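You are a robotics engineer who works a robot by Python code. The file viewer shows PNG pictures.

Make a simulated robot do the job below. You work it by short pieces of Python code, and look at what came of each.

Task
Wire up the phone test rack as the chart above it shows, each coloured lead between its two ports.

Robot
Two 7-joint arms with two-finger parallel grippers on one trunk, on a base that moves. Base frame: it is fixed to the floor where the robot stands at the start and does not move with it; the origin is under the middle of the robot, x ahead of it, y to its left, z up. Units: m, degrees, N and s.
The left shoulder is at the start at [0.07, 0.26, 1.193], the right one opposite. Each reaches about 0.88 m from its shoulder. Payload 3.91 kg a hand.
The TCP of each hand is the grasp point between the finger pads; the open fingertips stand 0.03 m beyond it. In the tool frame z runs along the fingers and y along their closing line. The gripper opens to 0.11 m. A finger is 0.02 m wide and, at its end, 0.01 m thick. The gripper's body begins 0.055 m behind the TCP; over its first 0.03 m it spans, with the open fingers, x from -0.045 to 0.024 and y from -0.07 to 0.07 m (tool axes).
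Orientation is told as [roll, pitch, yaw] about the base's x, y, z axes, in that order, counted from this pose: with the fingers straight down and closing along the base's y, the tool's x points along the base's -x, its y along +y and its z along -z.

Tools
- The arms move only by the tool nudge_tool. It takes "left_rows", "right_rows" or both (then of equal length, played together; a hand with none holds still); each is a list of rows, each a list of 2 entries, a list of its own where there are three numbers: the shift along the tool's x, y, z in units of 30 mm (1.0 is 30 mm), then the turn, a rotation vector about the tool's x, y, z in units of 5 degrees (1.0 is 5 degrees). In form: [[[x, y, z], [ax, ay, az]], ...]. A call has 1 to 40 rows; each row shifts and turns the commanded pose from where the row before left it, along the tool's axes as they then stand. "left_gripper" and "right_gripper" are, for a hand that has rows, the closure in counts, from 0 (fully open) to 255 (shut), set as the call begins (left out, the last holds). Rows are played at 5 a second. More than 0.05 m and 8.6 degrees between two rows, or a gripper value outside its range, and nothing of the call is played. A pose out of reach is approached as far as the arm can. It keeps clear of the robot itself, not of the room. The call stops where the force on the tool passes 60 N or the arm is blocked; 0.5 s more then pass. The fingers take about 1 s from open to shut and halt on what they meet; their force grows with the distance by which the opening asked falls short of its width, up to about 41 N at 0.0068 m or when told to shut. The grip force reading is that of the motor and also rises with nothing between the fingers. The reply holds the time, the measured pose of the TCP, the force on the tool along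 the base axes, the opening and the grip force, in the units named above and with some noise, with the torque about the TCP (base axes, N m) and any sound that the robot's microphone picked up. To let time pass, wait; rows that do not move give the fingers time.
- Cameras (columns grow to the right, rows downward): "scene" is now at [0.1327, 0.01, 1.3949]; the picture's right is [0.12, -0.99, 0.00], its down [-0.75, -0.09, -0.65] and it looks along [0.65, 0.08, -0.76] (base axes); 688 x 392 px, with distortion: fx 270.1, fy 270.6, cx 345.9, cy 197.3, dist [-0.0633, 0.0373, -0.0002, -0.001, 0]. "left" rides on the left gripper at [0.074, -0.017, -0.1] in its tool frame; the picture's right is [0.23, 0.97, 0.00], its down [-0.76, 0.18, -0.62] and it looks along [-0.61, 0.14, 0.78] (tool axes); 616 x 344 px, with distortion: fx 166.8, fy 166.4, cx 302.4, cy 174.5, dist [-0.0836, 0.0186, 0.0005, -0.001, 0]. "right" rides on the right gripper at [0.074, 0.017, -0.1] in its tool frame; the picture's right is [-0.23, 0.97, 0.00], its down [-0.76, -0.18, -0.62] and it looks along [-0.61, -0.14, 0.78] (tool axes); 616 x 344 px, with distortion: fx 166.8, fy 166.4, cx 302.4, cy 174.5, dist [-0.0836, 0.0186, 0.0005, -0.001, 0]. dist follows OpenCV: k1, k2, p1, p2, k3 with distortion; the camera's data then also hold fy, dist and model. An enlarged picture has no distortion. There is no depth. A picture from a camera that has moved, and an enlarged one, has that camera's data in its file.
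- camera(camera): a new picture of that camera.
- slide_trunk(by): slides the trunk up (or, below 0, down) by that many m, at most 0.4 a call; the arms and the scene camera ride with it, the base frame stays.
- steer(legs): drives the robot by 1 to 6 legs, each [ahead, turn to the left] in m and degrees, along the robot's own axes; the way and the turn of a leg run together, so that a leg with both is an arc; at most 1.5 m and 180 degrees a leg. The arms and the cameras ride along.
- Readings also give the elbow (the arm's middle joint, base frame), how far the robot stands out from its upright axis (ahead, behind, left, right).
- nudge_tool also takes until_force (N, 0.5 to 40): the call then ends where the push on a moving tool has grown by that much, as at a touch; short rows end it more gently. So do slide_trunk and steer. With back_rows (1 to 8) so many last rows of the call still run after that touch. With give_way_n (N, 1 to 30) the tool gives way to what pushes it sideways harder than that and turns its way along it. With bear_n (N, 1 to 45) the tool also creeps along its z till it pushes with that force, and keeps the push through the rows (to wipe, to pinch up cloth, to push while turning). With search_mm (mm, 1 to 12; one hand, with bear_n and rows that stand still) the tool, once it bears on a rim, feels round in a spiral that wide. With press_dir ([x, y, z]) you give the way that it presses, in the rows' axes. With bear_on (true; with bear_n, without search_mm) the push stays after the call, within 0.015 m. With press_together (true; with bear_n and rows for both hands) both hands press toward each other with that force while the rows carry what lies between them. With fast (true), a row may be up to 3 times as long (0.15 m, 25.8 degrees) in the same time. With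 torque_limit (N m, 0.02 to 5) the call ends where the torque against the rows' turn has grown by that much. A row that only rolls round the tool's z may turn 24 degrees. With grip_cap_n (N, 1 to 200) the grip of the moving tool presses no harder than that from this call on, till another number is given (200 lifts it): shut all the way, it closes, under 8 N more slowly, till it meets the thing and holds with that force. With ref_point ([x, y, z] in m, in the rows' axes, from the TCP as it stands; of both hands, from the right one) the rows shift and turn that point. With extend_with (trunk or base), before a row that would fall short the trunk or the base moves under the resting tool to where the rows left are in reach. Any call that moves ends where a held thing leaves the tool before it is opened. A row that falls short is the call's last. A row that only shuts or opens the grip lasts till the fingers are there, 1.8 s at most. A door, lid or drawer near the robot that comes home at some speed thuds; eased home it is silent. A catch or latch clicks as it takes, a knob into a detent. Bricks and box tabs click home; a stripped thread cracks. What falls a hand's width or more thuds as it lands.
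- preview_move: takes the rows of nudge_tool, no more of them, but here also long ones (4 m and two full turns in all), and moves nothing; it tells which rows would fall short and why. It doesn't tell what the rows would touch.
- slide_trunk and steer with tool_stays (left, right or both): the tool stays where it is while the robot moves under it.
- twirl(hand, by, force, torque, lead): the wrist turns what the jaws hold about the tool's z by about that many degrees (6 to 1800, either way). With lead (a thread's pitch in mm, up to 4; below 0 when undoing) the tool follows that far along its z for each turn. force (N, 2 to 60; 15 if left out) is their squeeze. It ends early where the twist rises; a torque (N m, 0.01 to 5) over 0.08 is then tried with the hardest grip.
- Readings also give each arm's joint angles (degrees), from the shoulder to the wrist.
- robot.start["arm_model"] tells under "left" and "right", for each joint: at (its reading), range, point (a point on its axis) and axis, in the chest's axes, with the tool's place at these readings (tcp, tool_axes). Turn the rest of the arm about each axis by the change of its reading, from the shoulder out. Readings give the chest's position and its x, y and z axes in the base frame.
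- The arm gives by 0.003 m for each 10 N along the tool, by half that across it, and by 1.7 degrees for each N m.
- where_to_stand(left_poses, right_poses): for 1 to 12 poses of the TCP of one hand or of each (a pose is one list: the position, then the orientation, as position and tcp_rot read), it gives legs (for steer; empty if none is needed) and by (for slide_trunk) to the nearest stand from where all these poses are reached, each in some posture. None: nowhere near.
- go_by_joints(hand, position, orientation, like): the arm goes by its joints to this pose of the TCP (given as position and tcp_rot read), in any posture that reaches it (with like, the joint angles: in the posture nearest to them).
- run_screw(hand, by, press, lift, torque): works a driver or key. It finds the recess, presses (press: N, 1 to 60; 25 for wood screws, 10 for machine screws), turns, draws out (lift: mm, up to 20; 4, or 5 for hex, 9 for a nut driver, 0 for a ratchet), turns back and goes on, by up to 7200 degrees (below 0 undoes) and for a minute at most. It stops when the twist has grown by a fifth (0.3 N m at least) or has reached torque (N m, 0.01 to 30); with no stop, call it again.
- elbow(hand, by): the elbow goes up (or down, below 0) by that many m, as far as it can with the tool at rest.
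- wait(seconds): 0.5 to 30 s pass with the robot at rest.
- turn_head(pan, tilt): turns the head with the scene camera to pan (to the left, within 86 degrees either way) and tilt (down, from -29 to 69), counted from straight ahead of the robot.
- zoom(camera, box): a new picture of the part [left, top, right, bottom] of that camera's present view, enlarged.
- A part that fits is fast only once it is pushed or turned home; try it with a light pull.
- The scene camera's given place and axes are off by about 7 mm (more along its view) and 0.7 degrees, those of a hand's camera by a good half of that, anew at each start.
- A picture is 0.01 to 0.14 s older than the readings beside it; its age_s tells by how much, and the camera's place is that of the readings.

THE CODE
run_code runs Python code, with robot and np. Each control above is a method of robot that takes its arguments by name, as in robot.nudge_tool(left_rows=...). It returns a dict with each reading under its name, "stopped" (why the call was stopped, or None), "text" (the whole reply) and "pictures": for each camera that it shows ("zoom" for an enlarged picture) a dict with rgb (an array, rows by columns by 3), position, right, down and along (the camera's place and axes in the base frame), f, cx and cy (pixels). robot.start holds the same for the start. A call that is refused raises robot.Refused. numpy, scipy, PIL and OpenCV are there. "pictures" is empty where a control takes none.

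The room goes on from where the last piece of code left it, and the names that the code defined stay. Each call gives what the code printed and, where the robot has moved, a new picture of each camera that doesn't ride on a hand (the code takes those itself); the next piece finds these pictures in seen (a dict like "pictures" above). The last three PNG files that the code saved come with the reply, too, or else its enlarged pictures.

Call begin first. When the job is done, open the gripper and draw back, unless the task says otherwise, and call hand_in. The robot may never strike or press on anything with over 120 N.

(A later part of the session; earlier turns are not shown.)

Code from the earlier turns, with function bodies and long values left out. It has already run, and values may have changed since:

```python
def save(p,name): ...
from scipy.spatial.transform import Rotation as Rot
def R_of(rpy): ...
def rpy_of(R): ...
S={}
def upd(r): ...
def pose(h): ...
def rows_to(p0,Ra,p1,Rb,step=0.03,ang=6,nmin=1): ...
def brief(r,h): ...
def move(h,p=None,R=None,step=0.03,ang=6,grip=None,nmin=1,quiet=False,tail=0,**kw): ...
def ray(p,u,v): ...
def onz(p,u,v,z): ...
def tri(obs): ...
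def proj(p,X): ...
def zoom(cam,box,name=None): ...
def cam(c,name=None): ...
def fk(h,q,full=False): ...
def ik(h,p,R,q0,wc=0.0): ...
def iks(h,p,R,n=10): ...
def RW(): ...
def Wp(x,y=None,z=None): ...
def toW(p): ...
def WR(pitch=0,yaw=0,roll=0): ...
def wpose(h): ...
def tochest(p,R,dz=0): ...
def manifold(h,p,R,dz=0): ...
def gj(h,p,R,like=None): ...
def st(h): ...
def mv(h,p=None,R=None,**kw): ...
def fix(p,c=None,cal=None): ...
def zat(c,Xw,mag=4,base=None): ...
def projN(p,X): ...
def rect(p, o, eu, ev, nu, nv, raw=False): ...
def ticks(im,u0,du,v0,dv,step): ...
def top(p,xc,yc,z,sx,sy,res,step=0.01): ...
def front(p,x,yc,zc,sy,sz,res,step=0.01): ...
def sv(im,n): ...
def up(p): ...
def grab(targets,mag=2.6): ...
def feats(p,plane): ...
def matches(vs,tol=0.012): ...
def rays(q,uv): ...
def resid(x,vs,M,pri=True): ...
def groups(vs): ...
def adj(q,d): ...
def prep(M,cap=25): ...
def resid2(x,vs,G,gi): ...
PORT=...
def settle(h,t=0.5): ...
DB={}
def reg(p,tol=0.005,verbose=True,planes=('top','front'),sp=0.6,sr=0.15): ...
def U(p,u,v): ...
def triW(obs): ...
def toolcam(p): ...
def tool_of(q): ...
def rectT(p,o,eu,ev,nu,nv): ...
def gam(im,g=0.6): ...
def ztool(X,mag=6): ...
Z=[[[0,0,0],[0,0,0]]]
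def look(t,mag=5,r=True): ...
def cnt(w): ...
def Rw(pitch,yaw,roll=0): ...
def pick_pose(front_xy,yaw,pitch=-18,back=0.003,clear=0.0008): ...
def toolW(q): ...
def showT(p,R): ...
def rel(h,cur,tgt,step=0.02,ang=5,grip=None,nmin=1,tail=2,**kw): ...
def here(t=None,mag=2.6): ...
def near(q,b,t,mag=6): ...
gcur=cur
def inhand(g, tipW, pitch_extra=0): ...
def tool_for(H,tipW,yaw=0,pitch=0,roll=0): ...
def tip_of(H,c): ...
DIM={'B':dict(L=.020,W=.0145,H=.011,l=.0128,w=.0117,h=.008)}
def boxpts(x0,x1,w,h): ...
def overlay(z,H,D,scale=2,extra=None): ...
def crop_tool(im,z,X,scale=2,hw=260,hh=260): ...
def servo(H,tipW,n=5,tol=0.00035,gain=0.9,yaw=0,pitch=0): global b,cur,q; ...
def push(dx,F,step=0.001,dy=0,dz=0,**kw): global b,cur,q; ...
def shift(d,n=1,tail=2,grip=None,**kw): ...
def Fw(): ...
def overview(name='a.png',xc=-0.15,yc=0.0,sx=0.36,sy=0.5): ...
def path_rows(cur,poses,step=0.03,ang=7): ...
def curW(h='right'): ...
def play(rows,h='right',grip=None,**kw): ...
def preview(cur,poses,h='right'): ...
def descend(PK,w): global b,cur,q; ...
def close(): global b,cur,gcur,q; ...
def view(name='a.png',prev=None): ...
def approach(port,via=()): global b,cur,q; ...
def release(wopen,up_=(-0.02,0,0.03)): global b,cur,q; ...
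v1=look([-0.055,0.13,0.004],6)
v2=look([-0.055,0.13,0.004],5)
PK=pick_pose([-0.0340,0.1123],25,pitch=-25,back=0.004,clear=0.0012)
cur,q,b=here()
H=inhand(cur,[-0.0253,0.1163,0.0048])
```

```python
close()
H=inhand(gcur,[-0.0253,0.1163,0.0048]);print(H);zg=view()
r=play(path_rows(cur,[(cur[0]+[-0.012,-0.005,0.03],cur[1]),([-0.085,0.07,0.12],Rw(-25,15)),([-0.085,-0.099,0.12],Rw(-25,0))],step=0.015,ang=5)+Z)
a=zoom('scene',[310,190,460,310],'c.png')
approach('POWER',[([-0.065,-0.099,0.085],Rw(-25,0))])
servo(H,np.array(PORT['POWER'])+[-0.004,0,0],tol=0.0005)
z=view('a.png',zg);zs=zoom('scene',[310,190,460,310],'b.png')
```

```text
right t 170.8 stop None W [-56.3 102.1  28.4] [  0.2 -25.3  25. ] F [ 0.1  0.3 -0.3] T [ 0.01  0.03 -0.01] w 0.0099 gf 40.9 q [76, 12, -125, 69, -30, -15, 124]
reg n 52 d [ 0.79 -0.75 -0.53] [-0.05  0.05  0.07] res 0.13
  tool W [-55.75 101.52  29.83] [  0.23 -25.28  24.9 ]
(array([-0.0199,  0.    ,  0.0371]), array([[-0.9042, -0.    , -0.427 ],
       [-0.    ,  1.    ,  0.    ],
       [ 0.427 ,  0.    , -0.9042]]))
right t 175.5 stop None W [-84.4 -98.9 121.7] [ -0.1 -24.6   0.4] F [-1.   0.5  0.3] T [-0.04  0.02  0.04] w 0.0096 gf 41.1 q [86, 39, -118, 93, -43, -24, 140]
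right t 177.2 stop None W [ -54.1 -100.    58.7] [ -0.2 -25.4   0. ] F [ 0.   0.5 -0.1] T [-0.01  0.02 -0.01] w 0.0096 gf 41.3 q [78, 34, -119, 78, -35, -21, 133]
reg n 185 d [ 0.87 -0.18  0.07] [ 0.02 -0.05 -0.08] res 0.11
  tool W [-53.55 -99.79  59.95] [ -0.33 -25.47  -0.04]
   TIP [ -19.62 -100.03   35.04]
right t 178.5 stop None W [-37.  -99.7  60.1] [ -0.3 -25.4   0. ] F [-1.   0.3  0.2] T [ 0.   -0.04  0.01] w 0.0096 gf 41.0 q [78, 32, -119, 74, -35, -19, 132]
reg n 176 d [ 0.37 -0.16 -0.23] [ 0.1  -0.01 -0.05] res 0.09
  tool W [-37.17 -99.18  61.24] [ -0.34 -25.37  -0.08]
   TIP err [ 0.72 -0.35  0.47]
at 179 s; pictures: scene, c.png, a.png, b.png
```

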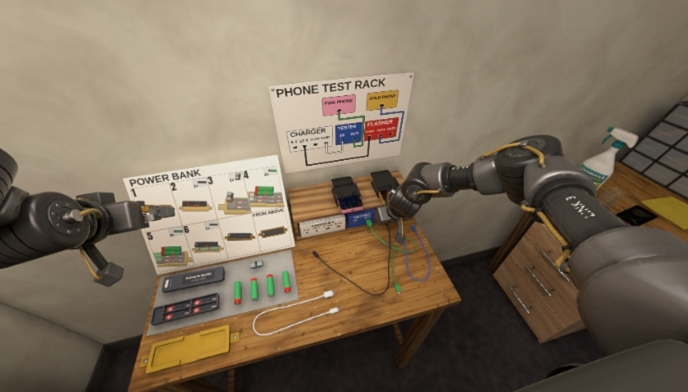

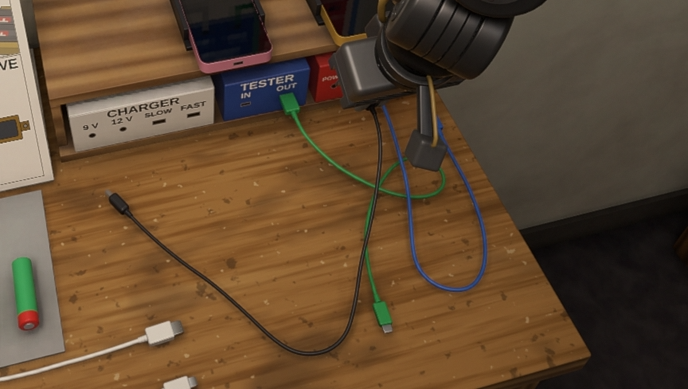

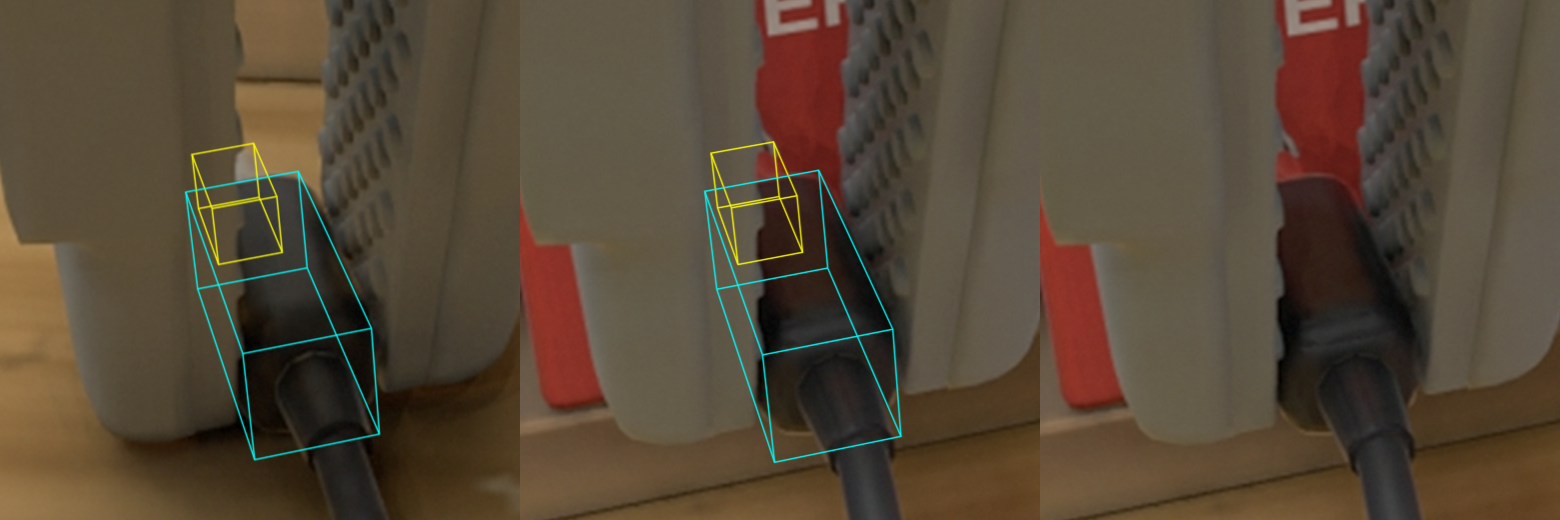

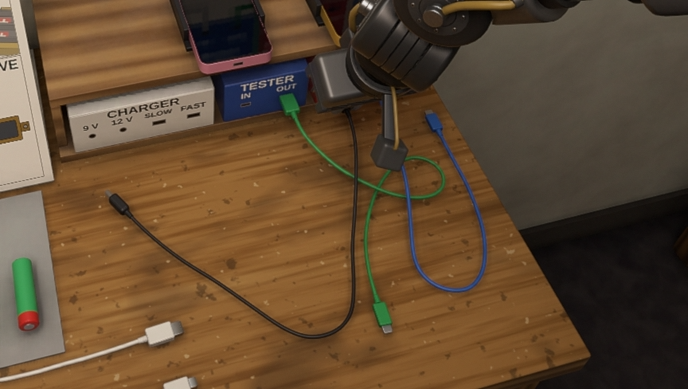

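```python
r=push(0.010,6,dy=0.0002,dz=-0.0003);z=view()
```

```text
right t 180.5 stop stopped in row 7 (right hand): the force on the tool changed by as much as was asked; the commanded pose now lies on the row's line, as far along as the tool got W [-34.7 -98.8  58.5] [ -0.3 -25.    0. ] F [-0.2 -0.3 -0.9] T [0.01 0.05 0.  ] w 0.0096 gf 41.0 q [78, 32, -118, 73, -36, -18, 131]
   >> stopped in row 7 (right hand): the force on the tool changed by as much as was asked; the commanded pose now lies on the row's line, as far along as the tool got
reg n 179 d [-0.39  0.38 -0.38] [ 0.03  0.05 -0.11] res 0.12
  tool W [-33.57 -98.68  60.51] [ -0.26 -24.97   0.04]
   TIP [  0.14 -98.83  35.3 ]
at 180 s; pictures: scene, a.png
```

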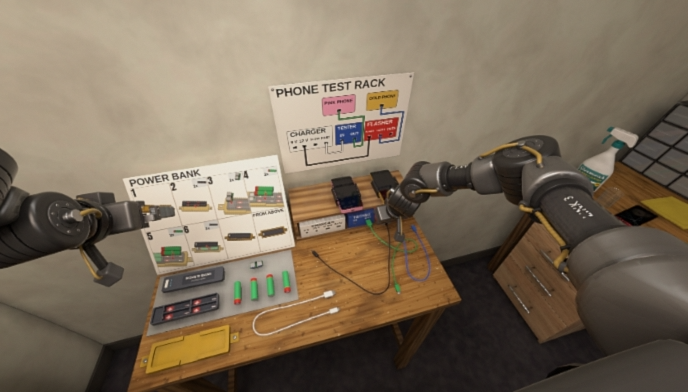

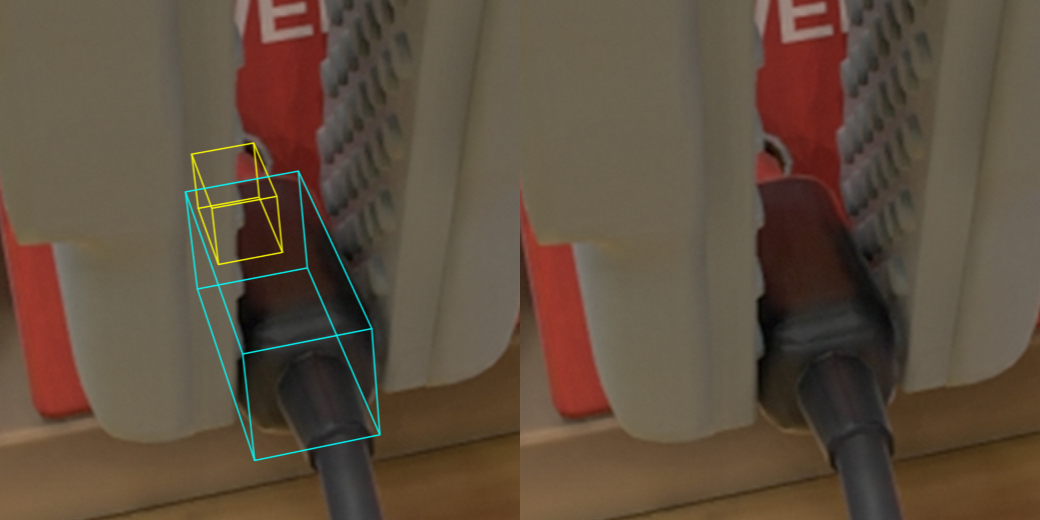

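```python
rel('right',cur,(cur[0]+[-0.002,-0.0005,0.0007],cur[1]),step=0.001,tail=2)
cur,q,b=here();print('   TIP',(tip_of(H,cur)*1000).round(2))
z0=view()
r=push(0.008,8,step=0.0007);z=view(prev=z0)
```

```text
right t 181.7 stop None W [ -36.6 -101.    61.4] [ -0.4 -25.5  -0.3] F [ 0.3 -0.3 -0.4] T [0.01 0.   0.  ] w 0.0096 gf 41.1 q [78, 32, -118, 74, -35, -19, 132]
reg n 147 d [ 0.69 -0.32 -0.25] [ 0.08 -0.   -0.15] res 0.1
  tool W [ -35.13 -100.45   62.09] [ -0.33 -25.4   -0.4 ]
   TIP [  -1.24 -100.9    37.13]
right t 184.4 stop None W [-30.1 -99.1  59. ] [ -0.3 -25.   -0.1] F [-4.7  1.7 -1.2] T [0.04 0.2  0.05] w 0.0096 gf 41.6 q [77, 31, -118, 71, -36, -17, 131]
reg n 172 d [ 0.28 -0.41  0.15] [ 0.03 -0.05 -0.13] res 0.1
  tool W [-30.22 -98.59  60.56] [ -0.27 -24.91  -0.19]
   TIP [  3.47 -98.87  35.31]
at 184 s; pictures: scene, a.png
```

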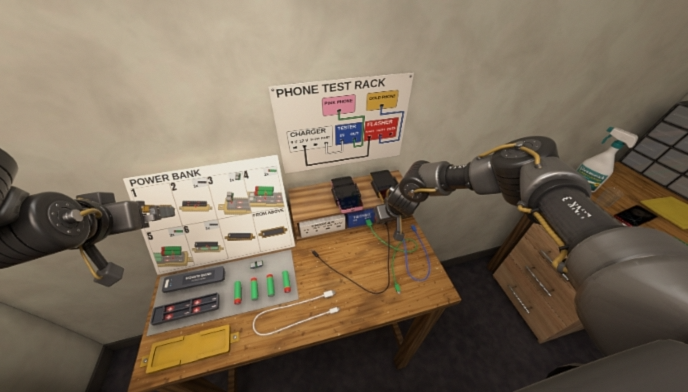

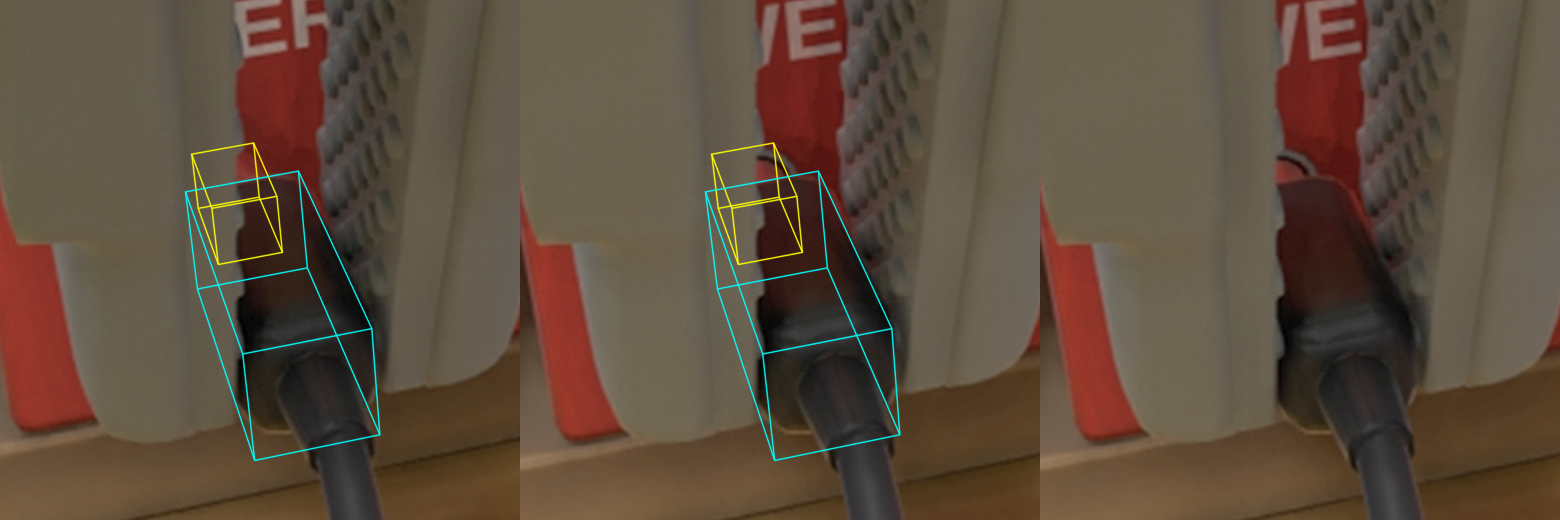

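```python
r=push(0.012,14,step=0.0007,dy=0.0006,dz=-0.0006);z=view()
```

```text
right t 188.2 stop None W [-24.8 -99.1  59.5] [ -0.3 -24.5   0. ] F [-15.3   2.4  -0.6] T [0.11 0.38 0.09] w 0.0096 gf 41.0 q [77, 30, -117, 68, -36, -15, 130]
   >> heard: snap
reg n 151 d [ 0.16 -0.41 -0.07] [-0.06 -0.   -0.05] res 0.1
  tool W [-23.83 -98.68  60.74] [ -0.24 -24.39  -0.11]
   TIP [  9.62 -98.9   35.19]
at 188 s; pictures: scene, a.png
```

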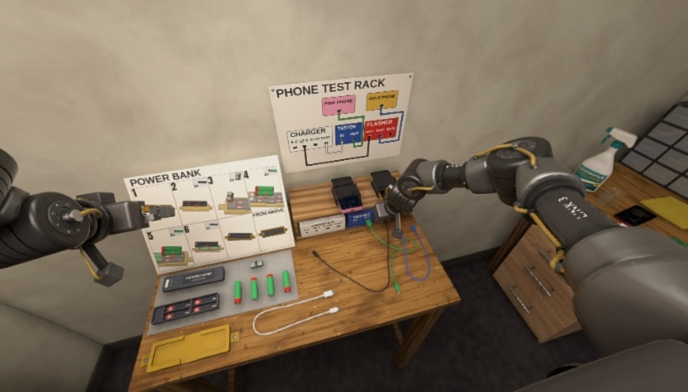

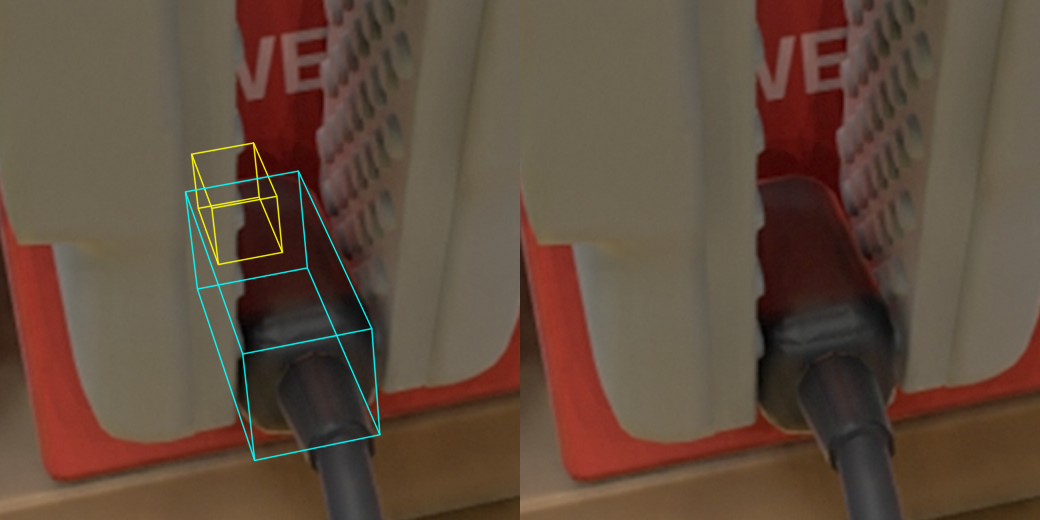

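```python
release(0.020)
r=play(path_rows(curW(),[([-0.09,-0.05,0.14],Rw(-20,0)),([-0.05,0.13,0.16],Rw(0,10))])+Z*3,grip=cnt(0.07))
v1=look([-0.065,0.15,0.004],6)
r=mv('right',[-0.095,0.135,0.07],WR(-22,25),tail=3)
v2=look([-0.065,0.15,0.004],6)
sv(np.hstack([top(v,-0.065,0.152,0.0048,0.055,0.055,0.0001,0.005) for v in (v1,v2)]),'b.png')
```

```text
right t 189.2 stop None W [-24.9 -99.   59.4] [ -0.3 -24.7  -0.1] F [-7.6  0.8 -0.9] T [0.04 0.19 0.05] w 0.0096 gf 40.8 q [77, 30, -117, 69, -36, -16, 130]
right t 190.3 stop None W [-25.  -98.9  59.2] [ -0.3 -25.1  -0.2] F [-3.9  2.  -1.4] T [0.03 0.13 0.05] w 0.0096 gf 40.9 q [77, 30, -117, 70, -36, -16, 130]
right t 191.4 stop None W [-25.1 -99.1  59.2] [ -0.  -25.2  -0.1] F [-0.2  1.6 -1.5] T [0.03 0.05 0.08] w 0.0096 gf 40.5 q [77, 31, -117, 70, -36, -16, 130]
right t 192.5 stop None W [-25.1 -99.1  59.2] [ -0.  -25.2  -0.1] F [-0.1  3.2 -3.5] T [0.08 0.08 0.07] w 0.0096 gf 40.9 q [77, 31, -117, 70, -36, -16, 130]
right t 193.6 stop None W [-25.2 -99.1  59.2] [ -0.1 -25.3  -0.2] F [ 1.3  2.3 -3.1] T [0.07 0.04 0.04] w 0.0096 gf 40.7 q [77, 31, -117, 70, -36, -17, 130]
reg n 152 d [ 0.53 -0.39  0.74] [ 0.02 -0.05 -0.04] res 0.11
  tool W [-24.22 -98.71  60.3 ] [ -0.08 -25.28  -0.24]
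   TIP after pull [  9.63 -98.91  35.27]
right t 195.0 stop None W [-26.8 -99.3  60.2] [ -0.1 -25.2  -0.1] F [-0.4  0.5  0.2] T [-0.02  0.   -0.01] w 0.0195 gf 0.0 q [77, 31, -117, 70, -36, -17, 130]
right t 195.8 stop None W [ -30.8 -100.7   72.5] [ -0.1 -25.3  -0.3] F [ 0.3  0.2 -0.5] T [-0.    0.01 -0.02] w 0.0195 gf 0.0 q [78, 32, -116, 74, -37, -18, 131]
right t 196.9 stop None W [ -49.7 -100.7  103.4] [ -0.1 -25.3  -0.3] F [0.3 0.3 0.8] T [-0.03  0.01 -0.02] w 0.0195 gf 0.1 q [82, 36, -116, 83, -40, -21, 135]
right t 199.8 stop None W [-52.3 130.6 155.7] [-0.1 -0.1 10.2] F [-0.3  0.8 -1.2] T [-0.02 -0.02 -0.01] w 0.0702 gf 0.1 q [86, -4, -116, 44, -69, 15, 132]
reg n 228 d [-0.44 -1.28  0.94] [-0.09  0.04 -0.04] res 0.12
right t 201.7 stop None W [-95.1 133.6  71.7] [  0.2 -22.2  24.6] F [-0.8 -0.8 -0.5] T [ 0.   -0.03 -0.01] w 0.0702 gf 0.0 q [78, 12, -116, 79, -43, -21, 130]
reg n 151 d [ 0.6  -0.11  0.67] [ 0.05 -0.1   0.07] res 0.11
at 202 s; pictures: scene, b.png
```

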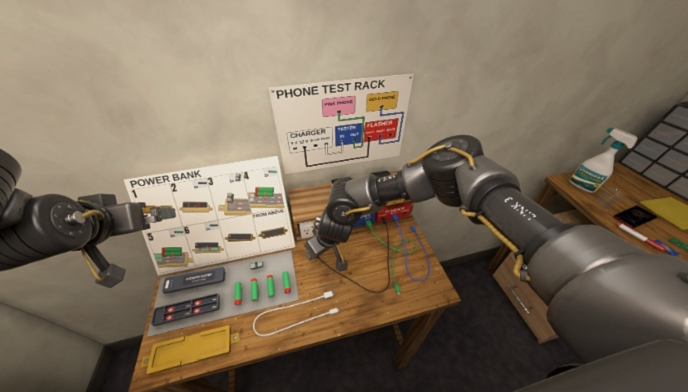

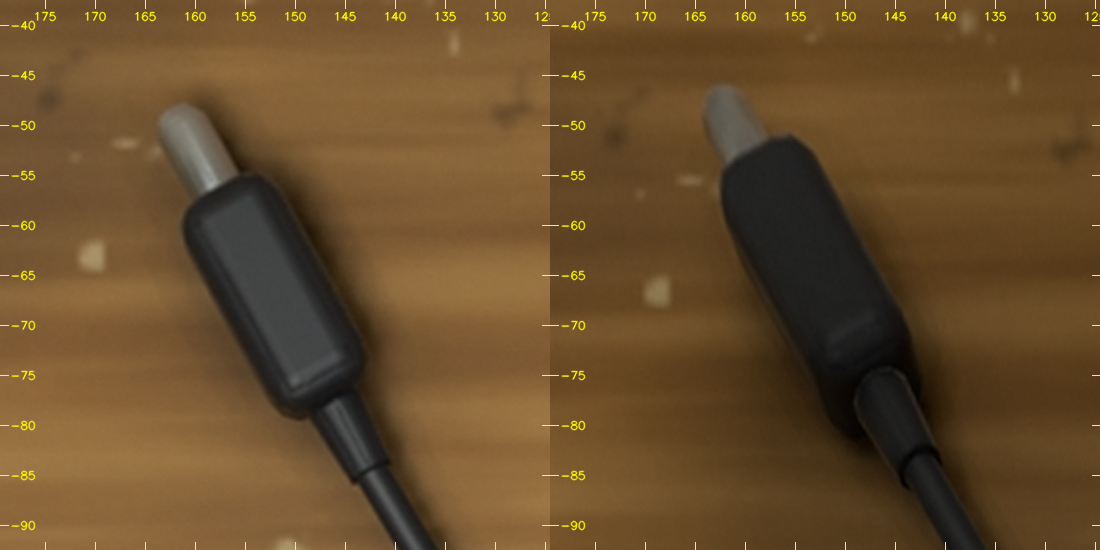

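```python
PK=pick_pose([-0.0567,0.1575],27.3,pitch=-22,back=0.004,clear=0.0012);showT(*PK)
cur=toolW(v2)
descend(PK,0.022)
close()
D=DIM['K'];H=inhand(gcur,[-0.0482,0.1619,0.0048]);print(H);zg=view()
r=play(path_rows(cur,[(cur[0]+[0,0,0.032],cur[1])],step=0.01,ang=5))
approach('12V')
servo(H,np.array(PORT['12V'])+[-0.004,0.0002,-0.0004],tol=0.0005)
z=view('a.png',zg);sv(up(q),'b.png')
```

```text
tool W [-77.96 146.53  29.98] [ -0.  -22.   27.3]
right t 203.9 stop None W [-77.  147.7  42. ] [ -0.1 -21.8  27.5] F [ 0.  -0.1  0. ] T [-0.02  0.    0.02] w 0.0222 gf 0.0 q [75, 8, -117, 68, -39, -16, 123]
reg n 43 d [ 0.65 -0.14  0.77] [ 0.01 -0.17 -0.02] res 0.11
  tool W [-77.05 147.28  43.41] [ -0.05 -21.75  27.47]
right t 205.6 stop None W [-77.5 147.   32.6] [ -0.1 -21.8  27.5] F [0.3 0.3 0.4] T [0.01 0.01 0.  ] w 0.0222 gf 0.1 q [73, 8, -117, 67, -38, -16, 122]
reg n 50 d [-0.78 -0.05  0.75] [ 0.09  0.03 -0.01] res 0.12
  tool W [-77.49 147.06  33.21] [ -0.08 -21.77  27.48]
right t 207.0 stop None W [-80.8 147.3  29.5] [  0.  -22.5  27. ] F [ 0.1  0.  -0.1] T [ 0.01  0.04 -0.02] w 0.0222 gf 0.0 q [73, 8, -117, 67, -38, -18, 122]
reg n 41 d [ 0.08 -0.32  0.23] [ 0.04 -0.01  0.  ] res 0.12
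  tool W [-78.73 146.62  30.14] [ -0.03 -22.4   26.94]
   err [-0.77  0.1   0.17] corner z 1.38
right t 208.8 stop None W [-80.6 147.5  29.4] [  0.1 -22.6  27. ] F [-0.2 -0.5  0.6] T [-0.03 -0.   -0.01] w 0.0097 gf 41.0 q [73, 8, -117, 67, -38, -18, 122]
reg n 35 d [ 0.03 -0.24  0.2 ] [ 0.03 -0.04 -0.01] res 0.13
  tool W [-78.48 146.85  30.09] [ -0.07 -22.43  26.94]
(array([-0.0216,  0.    ,  0.0363]), array([[-0.9243, -0.    , -0.3816],
       [ 0.    ,  1.    ,  0.    ],
       [ 0.3816, -0.    , -0.9243]]))
right t 210.0 stop None W [-79.1 147.   61.4] [ -0.1 -22.5  27. ] F [ 0.  -0.6 -0.2] T [-0.   -0.02  0.02] w 0.0097 gf 41.5 q [76, 10, -115, 72, -42, -19, 124]
right t 211.6 stop None W [-53.4 132.5  61.5] [  0.  -22.1   0.1] F [ 0.  -0.3 -0.2] T [-0.   -0.02  0.02] w 0.0097 gf 40.9 q [73, 5, -109, 62, -52, -24, 146]
reg n 165 d [ 0.51 -0.66  0.02] [0.02 0.01 0.06] res 0.11
  tool W [-52.2  132.42  61.84] [ -0.   -22.14   0.12]
   TIP [-18.52 132.49  36.37]
right t 212.7 stop None W [-37.7 132.4  60.5] [  0.1 -22.1   0.2] F [-0.5  0.2  1. ] T [-0.01  0.01 -0.02] w 0.0097 gf 41.1 q [73, 4, -109, 57, -51, -22, 143]
reg n 161 d [ 0.32 -1.03 -0.42] [ 0.01  0.02 -0.05] res 0.1
  tool W [-38.08 133.17  61.28] [  0.08 -22.08   0.16]
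   TIP err [-0.42  0.31  0.38]
at 213 s; pictures: scene, a.png, b.png
```

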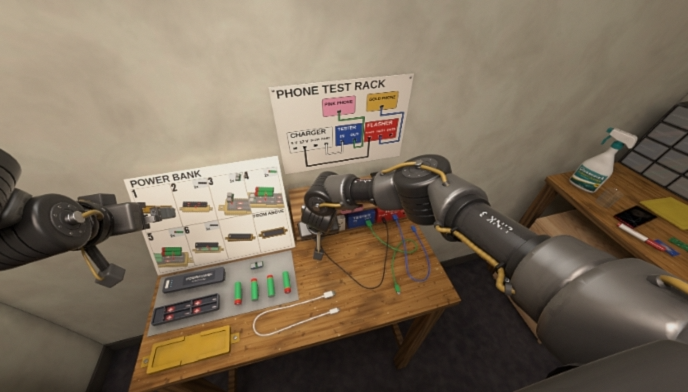

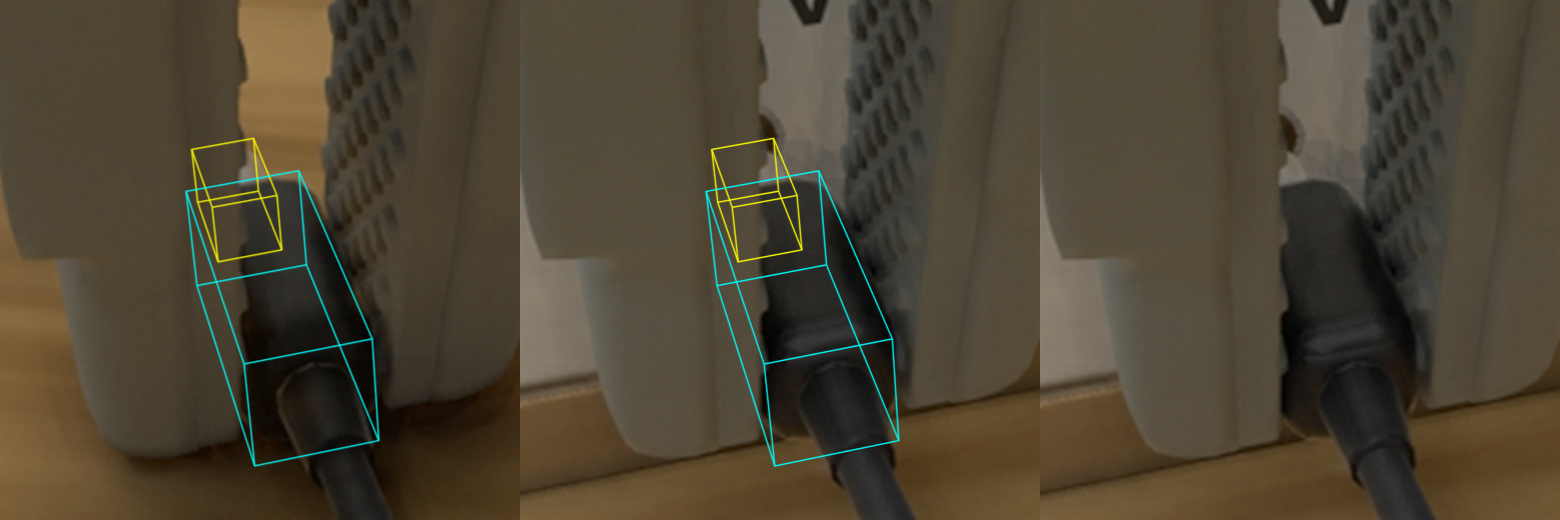

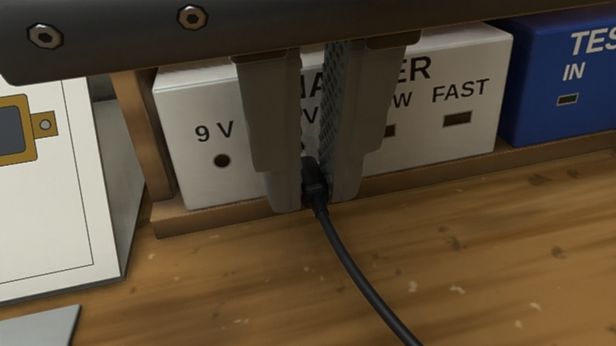

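```python
r=push(0.010,9,step=0.0007,dy=-0.0002,dz=-0.0002)
if tip_of(H,cur)[0]>0.002:
    r=push(0.013,14,step=0.0007)
z=view()
```

```text
right t 215.1 stop stopped in row 9 (right hand): the force on the tool changed by as much as was asked; the commanded pose now lies on the row's line, as far along as the tool got W [-33.4 133.2  59.3] [  0.1 -22.2   0.2] F [ 0.7 -0.8  1.1] T [-0.01 -0.05  0.  ] w 0.0097 gf 41.5 q [73, 3, -109, 55, -51, -21, 142]
   >> stopped in row 9 (right hand): the force on the tool changed by as much as was asked; the commanded pose now lies on the row's line, as far along as the tool got
reg n 153 d [ 0.27 -0.46  0.17] [ 0.04 -0.    0.05] res 0.15
  tool W [-32.82 133.    60.74] [  0.03 -22.22   0.17]
   TIP [  0.9  133.12  35.32]
at 215 s; pictures: scene, a.png
```

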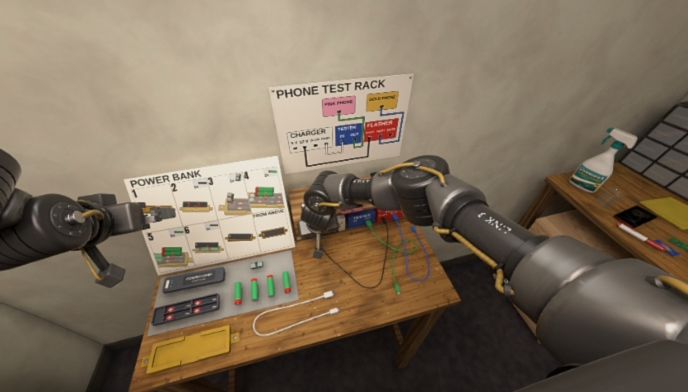

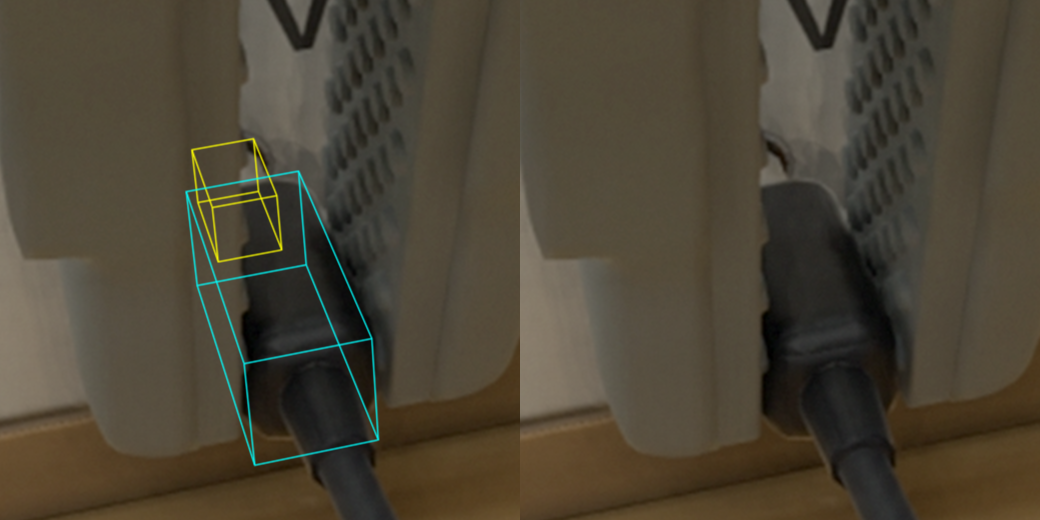

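```python
r=push(0.006,9,step=0.0005)
if tip_of(H,cur)[0]>0.002:
    r=push(0.012,14,step=0.0007)
z=view()
```

```text
right t 217.7 stop None W [-30.7 133.2  59.4] [ -0.  -21.8   0.2] F [-4.5 -2.   1. ] T [-0.01  0.12 -0.04] w 0.0097 gf 41.1 q [73, 2, -109, 53, -51, -20, 140]
reg n 156 d [ 0.66 -0.12  0.23] [ 0.09 -0.11  0.02] res 0.14
  tool W [-29.46 133.    61.05] [  0.01 -21.81   0.19]
   TIP [  4.08 133.12  35.39]
right t 221.5 stop None W [-23.5 133.3  60.4] [ -0.2 -21.1   0.3] F [-17.7  -4.   -0.9] T [-0.1   0.38 -0.14] w 0.0097 gf 41.5 q [73, 1, -109, 48, -51, -17, 138]
   >> heard: snap
reg n 133 d [-0.08  0.34 -0.71] [ 0.11  0.04 -0.01] res 0.13
  tool W [-23.32 133.08  61.37] [ -0.13 -21.01   0.31]
   TIP [  9.85 133.18  35.25]
at 222 s; pictures: scene, a.png
```

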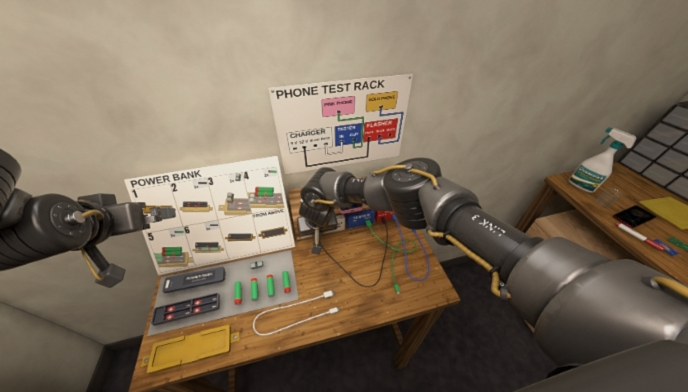

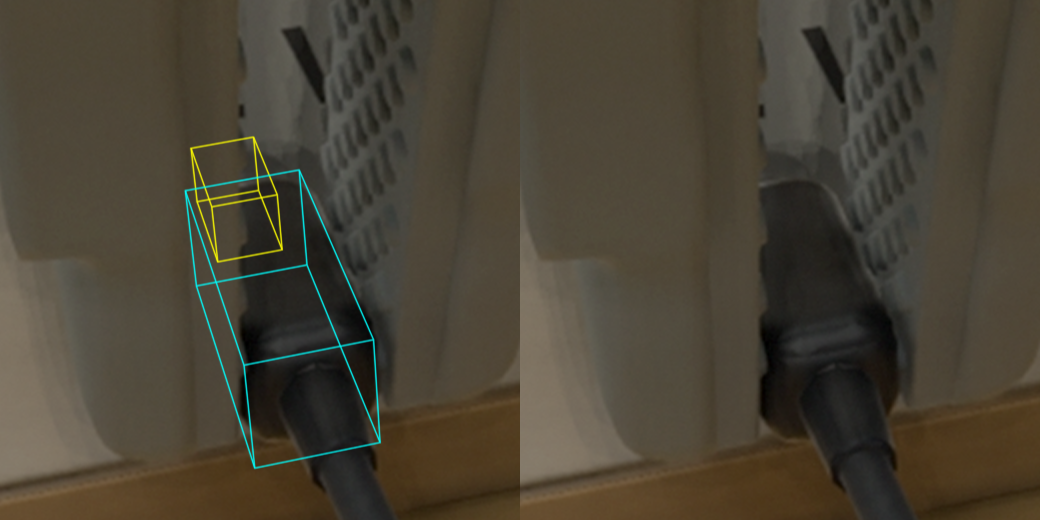

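```python
release(0.020)
r=play(path_rows(curW(),[([-0.10,0.13,0.14],Rw(-15,0)),([-0.19,0.13,0.16],Rw(0,10))])+Z*3,grip=cnt(0.11))
overview(xc=-0.18,yc=0.14,sx=0.36,sy=0.6)
v1=look([-0.235,0.135,0.004],4)
sv(top(v1,-0.235,0.14,0.007,0.10,0.10,0.00014,0.005),'b.png')
print(S['chest position'],wpose('left'))
```

```text
right t 222.6 stop None W [-23.7 133.4  60.2] [ -0.2 -21.6   0.2] F [-6.9 -3.  -0.4] T [-0.09  0.23 -0.08] w 0.0097 gf 40.7 q [73, 1, -108, 50, -51, -18, 139]
right t 223.7 stop None W [-23.8 133.2  60.1] [ -0.1 -21.7   0.2] F [-4.8 -0.6 -1.5] T [-0.05  0.14 -0.03] w 0.0097 gf 41.1 q [73, 2, -108, 50, -51, -19, 139]
right t 224.8 stop None W [-24.  133.2  60. ] [  0.  -22.1   0.1] F [-0.6  0.4 -2. ] T [-0.02  0.08 -0.01] w 0.0097 gf 41.0 q [73, 2, -108, 51, -51, -19, 139]
right t 225.9 stop None W [-24.  133.3  60. ] [ -0.  -22.2   0.2] F [ 1.9 -0.9 -2.6] T [-0.03 -0.   -0.01] w 0.0097 gf 40.6 q [73, 2, -108, 51, -51, -20, 139]
reg n 143 d [ 0.11 -0.18 -0.01] [0.05 0.03 0.  ] res 0.13
  tool W [-23.75 132.98  60.84] [  0.06 -22.06   0.19]
   TIP after pull [  9.9  133.13  35.33]
right t 227.5 stop None W [-26.  134.   60.4] [ -0.  -22.2   0.2] F [ 0.1  0.4 -0.5] T [-0.01  0.03 -0.04] w 0.0199 gf 0.0 q [73, 2, -108, 52, -51, -20, 140]
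right t 228.4 stop None W [-28.7 134.1  73.4] [ -0.  -22.2   0.2] F [-0.8 -0.1  0.3] T [ 0.01 -0.05 -0.04] w 0.0199 gf 0.0 q [74, 4, -106, 56, -54, -21, 142]
right t 229.5 stop None W [-48.5 133.6 103.3] [  0.  -22.1   0. ] F [-0.4 -0.1  1.3] T [-0.01  0.01 -0.02] w 0.0199 gf 0.0 q [77, 7, -104, 67, -59, -25, 148]
right t 231.6 stop None W [-187.8  130.7  159.7] [ 0.1  0.1 10.2] F [ 0.4 -0.4 -0.5] T [-0.01 -0.01  0.01] w 0.11 gf 0.0 q [86, 10, -106, 92, -73, -4, 162]
reg n 12 d [-0.45 -0.27  0.13] [-0.1   0.12 -0.1 ] res 0.14
[0.2849, 0.4319, 1.3857] (array([-0.1403,  0.4928,  0.359 ]), array([  0.1   , -44.9   ,   0.6143]))
at 232 s; pictures: scene, a.png, b.png
```

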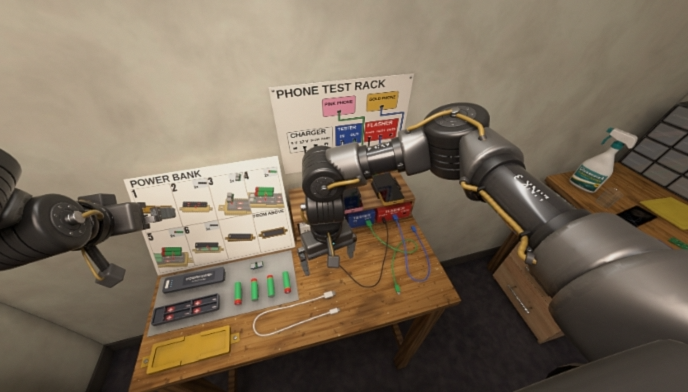

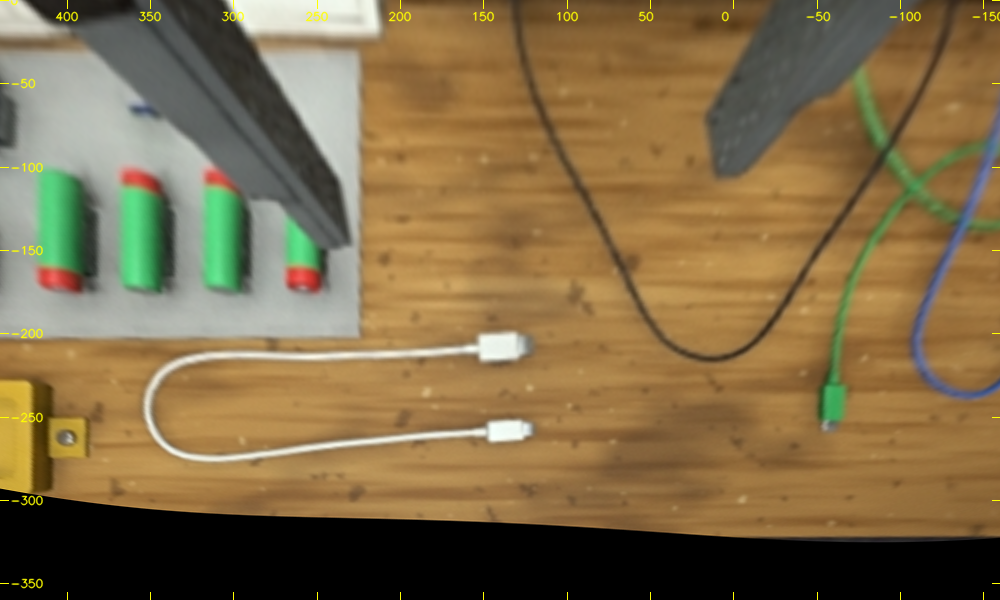

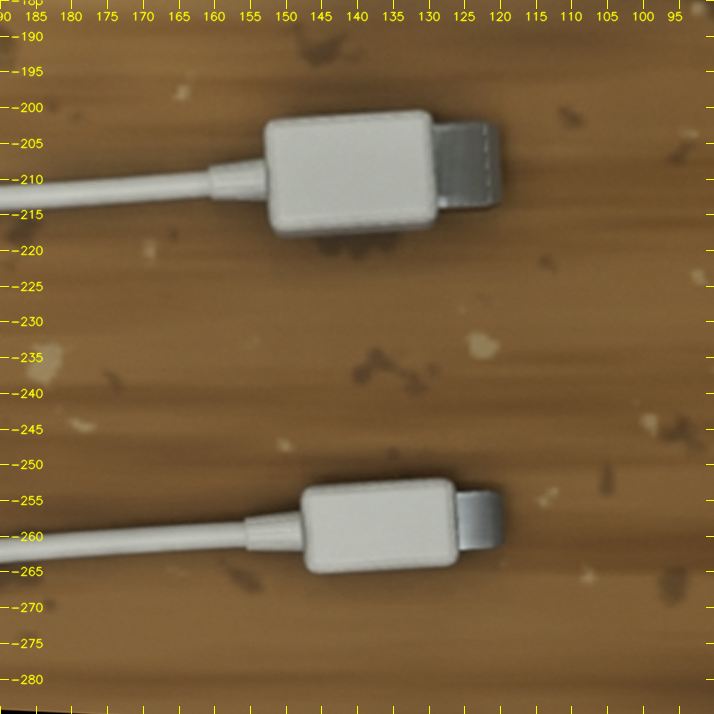

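```python
def addDB(q,planes=('top',)):
    for pl in planes:
        a,_,d=feats(q,pl)
        if d is not None: DB[pl]=(np.vstack([DB[pl][0],a,a]),np.vstack([DB[pl][1],d,d]))
addDB(v1['wide']);vw=v1
PKA=pick_pose([-0.2084,0.1292],-86.5,pitch=-18,back=0.0035,clear=0.0012)
PKC=pick_pose([-0.2579,0.1262],-86.5,pitch=-18,back=0.0035,clear=0.0012)
for h in('right','left'):
  for nm,(p,R) in dict(A=PKA,C=PKC,FAST=(np.array([-.023,.0576,.061]),Rw(-18,0)),IN=(np.array([-.023,.001,.061]),Rw(-18,0))).items():
    pc,Rc=tochest(Wp(p),RW()@R)
    print(h,nm,pc)
    for qq,m in iks(h,pc,Rc,14): print('    ',qq.round(0),round(m),fk(h,qq,True)[2][3])
```

```text
right A [ 0.4763 -0.0599 -0.5022]
     [  74.  -11. -125.   64.  -73.   -5. -102.] 11 [ 0.4178 -0.1615 -0.1149]
     [  28.   -2.  -56.   76.   28. -110.  110.] 5 [ 0.2606 -0.2191 -0.3255]
right C [ 0.4268 -0.0622 -0.5022]
     [  75.  -10. -126.   78.  -72.   -8.  -90.] 12 [ 0.4212 -0.1678 -0.1099]
     [  24.    2.  -59.   86.   25. -114.  118.] 1 [ 0.2356 -0.2441 -0.341 ]
right FAST [ 0.6618 -0.1556 -0.4711]
     [ 43.   6. -27.  56. -50. -69.  71.] 29 [ 0.3461 -0.2857 -0.2589]
right IN [ 0.6612 -0.2122 -0.4711]
     [ 39.   9. -18.  60. -50. -71.  63.] 32 [ 0.3301 -0.3093 -0.2719]
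     [  84.  -23.  135.   64.   32.   -1. -140.] 0 [ 0.4221 -0.1327 -0.0611]
left A [ 0.4763 -0.0599 -0.5022]
     [ 61.   1. -95.  70. -57. -17.  63.] 24 [ 0.4011  0.2365 -0.1839]
     [ 21. -18.  -9.  69. -60. -86. -12.] 5 [ 0.229   0.1375 -0.3221]
left C [ 0.4268 -0.0622 -0.5022]
     [ 60.   3. -97.  81. -57. -23.  70.] 26 [ 0.3961  0.2481 -0.1937]
     [  7. -20. -23.  86.   6. -92. -69.] 3 [ 0.139   0.1186 -0.3454]
left FAST [ 0.6618 -0.1556 -0.4711]
left IN [ 0.6612 -0.2122 -0.4711]
at 232 s; pictures: none, as the robot has not moved
```

```python
def margin_opts(dx,dy,dth,dz,pit=-18):
    out=[]
    Rz=Rot.from_euler('z',dth,degrees=True).as_matrix()
    for nm,(p,R),q0 in [('A',pick_pose([-0.2084,0.1292],-86.5,pit),[28,0,-50,76,20,-100,110]),('C',pick_pose([-0.2579,0.1262],-86.5,pit),[28,0,-50,76,20,-100,110]),('Cup',(np.array([-.25,.14,.09]),Rw(pit,-86.5)),[28,0,-50,76,20,-100,110]),('FAST',(np.array([-.023,.0576,.061]),Rw(pit,0)),[43,6,-27,56,-50,-69,71]),('IN',(np.array([-.023,.001,.061]),Rw(pit,0)),[43,6,-27,56,-50,-69,71])]:
        pc,Rc=tochest(Wp(p),RW()@R);pc=Rz.T@(pc-[dx,dy,dz]);Rc=Rz.T@Rc
        qq,e,m=ik('right',pc,Rc,np.array(q0,float));out.append((nm,round(m) if e<0.1 else None,qq.round(0).astype(int).tolist()))
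    return out
for o in [(0,0,0,0.04),(0,0.12,0,0.0),(0,0.2,0,0.03),(0,0.25,-20,0.0),(0.05,0.35,-40,0.0),(0.1,0.45,-50,0.0)]:
    print(o)
    for x_ in margin_opts(*o): print('    ',x_)
```

```text
(0, 0, 0, 0.04)
     ('A', 13, [26, -5, -55, 67, 32, -102, 105])
     ('C', 8, [22, 0, -61, 78, 31, -107, 112])
     ('Cup', None, [20, -1, -46, 89, 0, -115, 130])
     ('FAST', 30, [45, 7, -38, 48, -45, -58, 74])
     ('IN', 35, [42, 12, -31, 52, -46, -59, 68])
(0, 0.12, 0, 0.0)
     ('A', 5, [21, 10, -45, 89, 22, -110, 105])
     ('C', 2, [16, 14, -47, 98, 19, -113, 111])
     ('Cup', None, [13, 11, -33, 105, 0, -115, 117])
     ('FAST', 35, [37, 12, -9, 60, -49, -72, 53])
     ('IN', 35, [36, 14, -2, 59, -49, -71, 45])
(0, 0.2, 0, 0.03)
     ('A', 12, [17, 14, -36, 87, 25, -103, 94])
     ('C', 10, [11, 18, -38, 97, 23, -105, 100])
     ('Cup', 0, [12, 19, -32, 106, 14, -115, 102])
     ('FAST', 38, [38, 18, -9, 51, -46, -61, 46])
     ('IN', 40, [39, 21, -3, 47, -44, -60, 36])
(0, 0.25, -20, 0.0)
     ('A', 16, [30, 1, -45, 71, 24, -99, 82])
     ('C', 11, [24, 7, -47, 84, 22, -104, 88])
     ('Cup', 2, [27, 7, -43, 91, 15, -113, 90])
     ('FAST', None, [60, -7, 1, 10, 0, -53, -14])
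     ('IN', None, [61, -3, 5, 10, 0, -52, -20])
(0.05, 0.35, -40, 0.0)
     ('A', 15, [36, -8, -41, 56, -10, -88, 96])
     ('C', 21, [29, -2, -45, 72, 12, -94, 77])
     ('Cup', 12, [33, -2, -46, 78, 18, -103, 71])
     ('FAST', None, [61, -17, -1, 10, 0, -50, -25])
     ('IN', None, [62, -14, 3, 10, 0, -50, -29])
(0.1, 0.45, -50, 0.0)
     ('A', 14, [45, -9, -42, 42, -25, -76, 99])
     ('C', 21, [36, -2, -37, 60, -26, -85, 96])
     ('Cup', 19, [36, -4, -36, 69, 2, -95, 69])
     ('FAST', None, [62, -19, 2, 10, 0, -50, -35])
     ('IN', None, [63, -16, 5, 10, 0, -49, -39])
at 232 s; pictures: none, as the robot has not moved
```

```python
r=play(path_rows(curW(),[([-0.12,0.0,0.15],Rw(-28,10))])+Z)
r=upd(robot.slide_trunk(by=0.04,tool_stays='right'));st('right');print(S['chest position'],S['right_elbow'])
r=upd(robot.elbow(hand='right',by=-0.25));st('right');print(S['right_elbow'])
PKA=pick_pose([-0.2084,0.1292],-86.5,pitch=-15,back=0.0035,clear=0.0012)
poses=[([-0.15,0.08,0.11],Rw(-20,-40)),([-0.20,0.15,0.075],Rw(-15,-80)),(PKA[0]+[0,0,0.03],PKA[1]),PKA]
preview(curW(),poses)
```

```text
right t 233.2 stop None W [-121.2   -0.9  152. ] [ -0.3 -28.2   9.9] F [-0.2 -0.4 -0.3] T [ 0.02 -0.02  0.01] w 0.11 gf 0.1 q [84, 35, -110, 106, -52, -36, 144]
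right t 234.5 stop None W [-122.9   -1.2  151. ] [ -0.3 -28.2   9.8] F [-1.1  0.6 -0.7] T [-0.01  0.02 -0.01] w 0.11 gf 0.0 q [80, 34, -112, 102, -46, -37, 140]
[0.2842, 0.4321, 1.4161] [0.5057, -0.1202, 1.3455]
right t 236.5 stop None W [-122.    -1.4  151.5] [  0.  -28.2   9.9] F [-1.4 -0.7  0.6] T [-0.03 -0.01  0.03] w 0.11 gf 0.1 q [36, 26, -34, 97, -84, -61, 110]
   >> right hand out of reach, approached as far as the arm can: row 1
[0.4284, -0.0497, 1.151]
right hand would fall short: row 2, 3, 4, 5, 6, 7 (row 2: joint 5, 7 at its end (1 is at the shoulder); short by 0.01 m and 5.0 degrees; another posture of the arm reaches the last pose; with extend_with the robot looks for a place from which the rows are in reach)
at 237 s; pictures: scene
```

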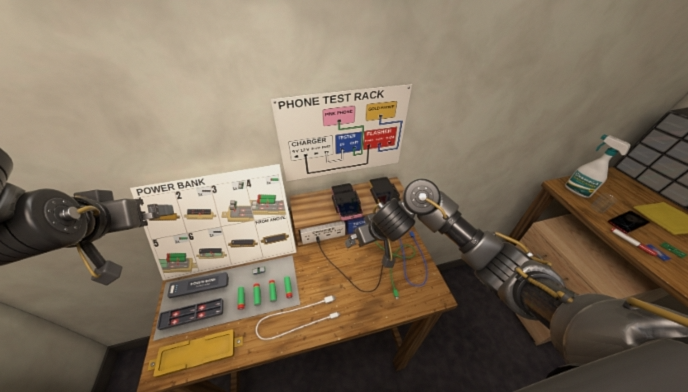

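```python
r=play(path_rows(curW(),[([-0.10,0.0,0.115],Rw(-33,-12))])+Z)
r=upd(robot.elbow(hand='right',by=-0.12));st('right');print(S['right_elbow'])
preview(curW(),poses)
```

```text
right t 237.9 stop None W [-99.9  -0.3 116. ] [ -0.3 -32.9 -11.7] F [-0.1 -0.  -0.6] T [ 0.01  0.   -0.01] w 0.11 gf 0.1 q [34, 24, -43, 91, -56, -74, 109]
right t 239.7 stop None W [-100.5   -0.1  115.8] [  0.  -32.9 -11.9] F [-0.4 -0.1 -0.2] T [ 0.01 -0.02  0.  ] w 0.11 gf 0.1 q [18, 12, -31, 95, 15, -80, 29]
   >> right hand out of reach, approached as far as the arm can: row 1
[0.3741, 0.054, 1.0745]
every row is in reach
at 240 s; pictures: scene
```

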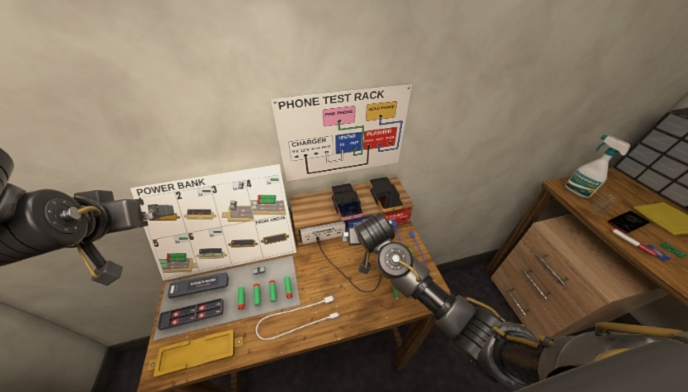

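```python
r=play(path_rows(curW(),poses[:3],step=0.02,ang=5)+Z*3,grip=cnt(0.06))
cur,q,b=here([-0.215,0.14,0])
v=near(q,b,[-0.21,0.135,0.004]);vc=near(q,b,[-0.258,0.135,0.004])
sv(up(q),'a.png')
sv(np.vstack([np.hstack([top(vv,xx,0.137,zz,0.03,0.05,0.0001,0.005) for vv in (vw,v_)]) for xx,zz,v_ in ((-0.209,0.0075,v),(-0.259,0.006,vc))]),'b.png')
```

```text
right t 244.1 stop None W [-208.5  149.5   57.7] [ -0.1 -15.3 -86.6] F [ 0.1 -0.3  0.2] T [-0.01 -0.    0.  ] w 0.06 gf 0.0 q [29, -3, -60, 73, 48, -110, 94]
reg n 104 d [-0.3  -1.48 -0.86] [-0.14  0.03 -0.02] res 0.15
  tool W [-207.75  149.52   58.92] [ -0.2  -15.44 -86.63]
at 244 s; pictures: scene, a.png, b.png
```

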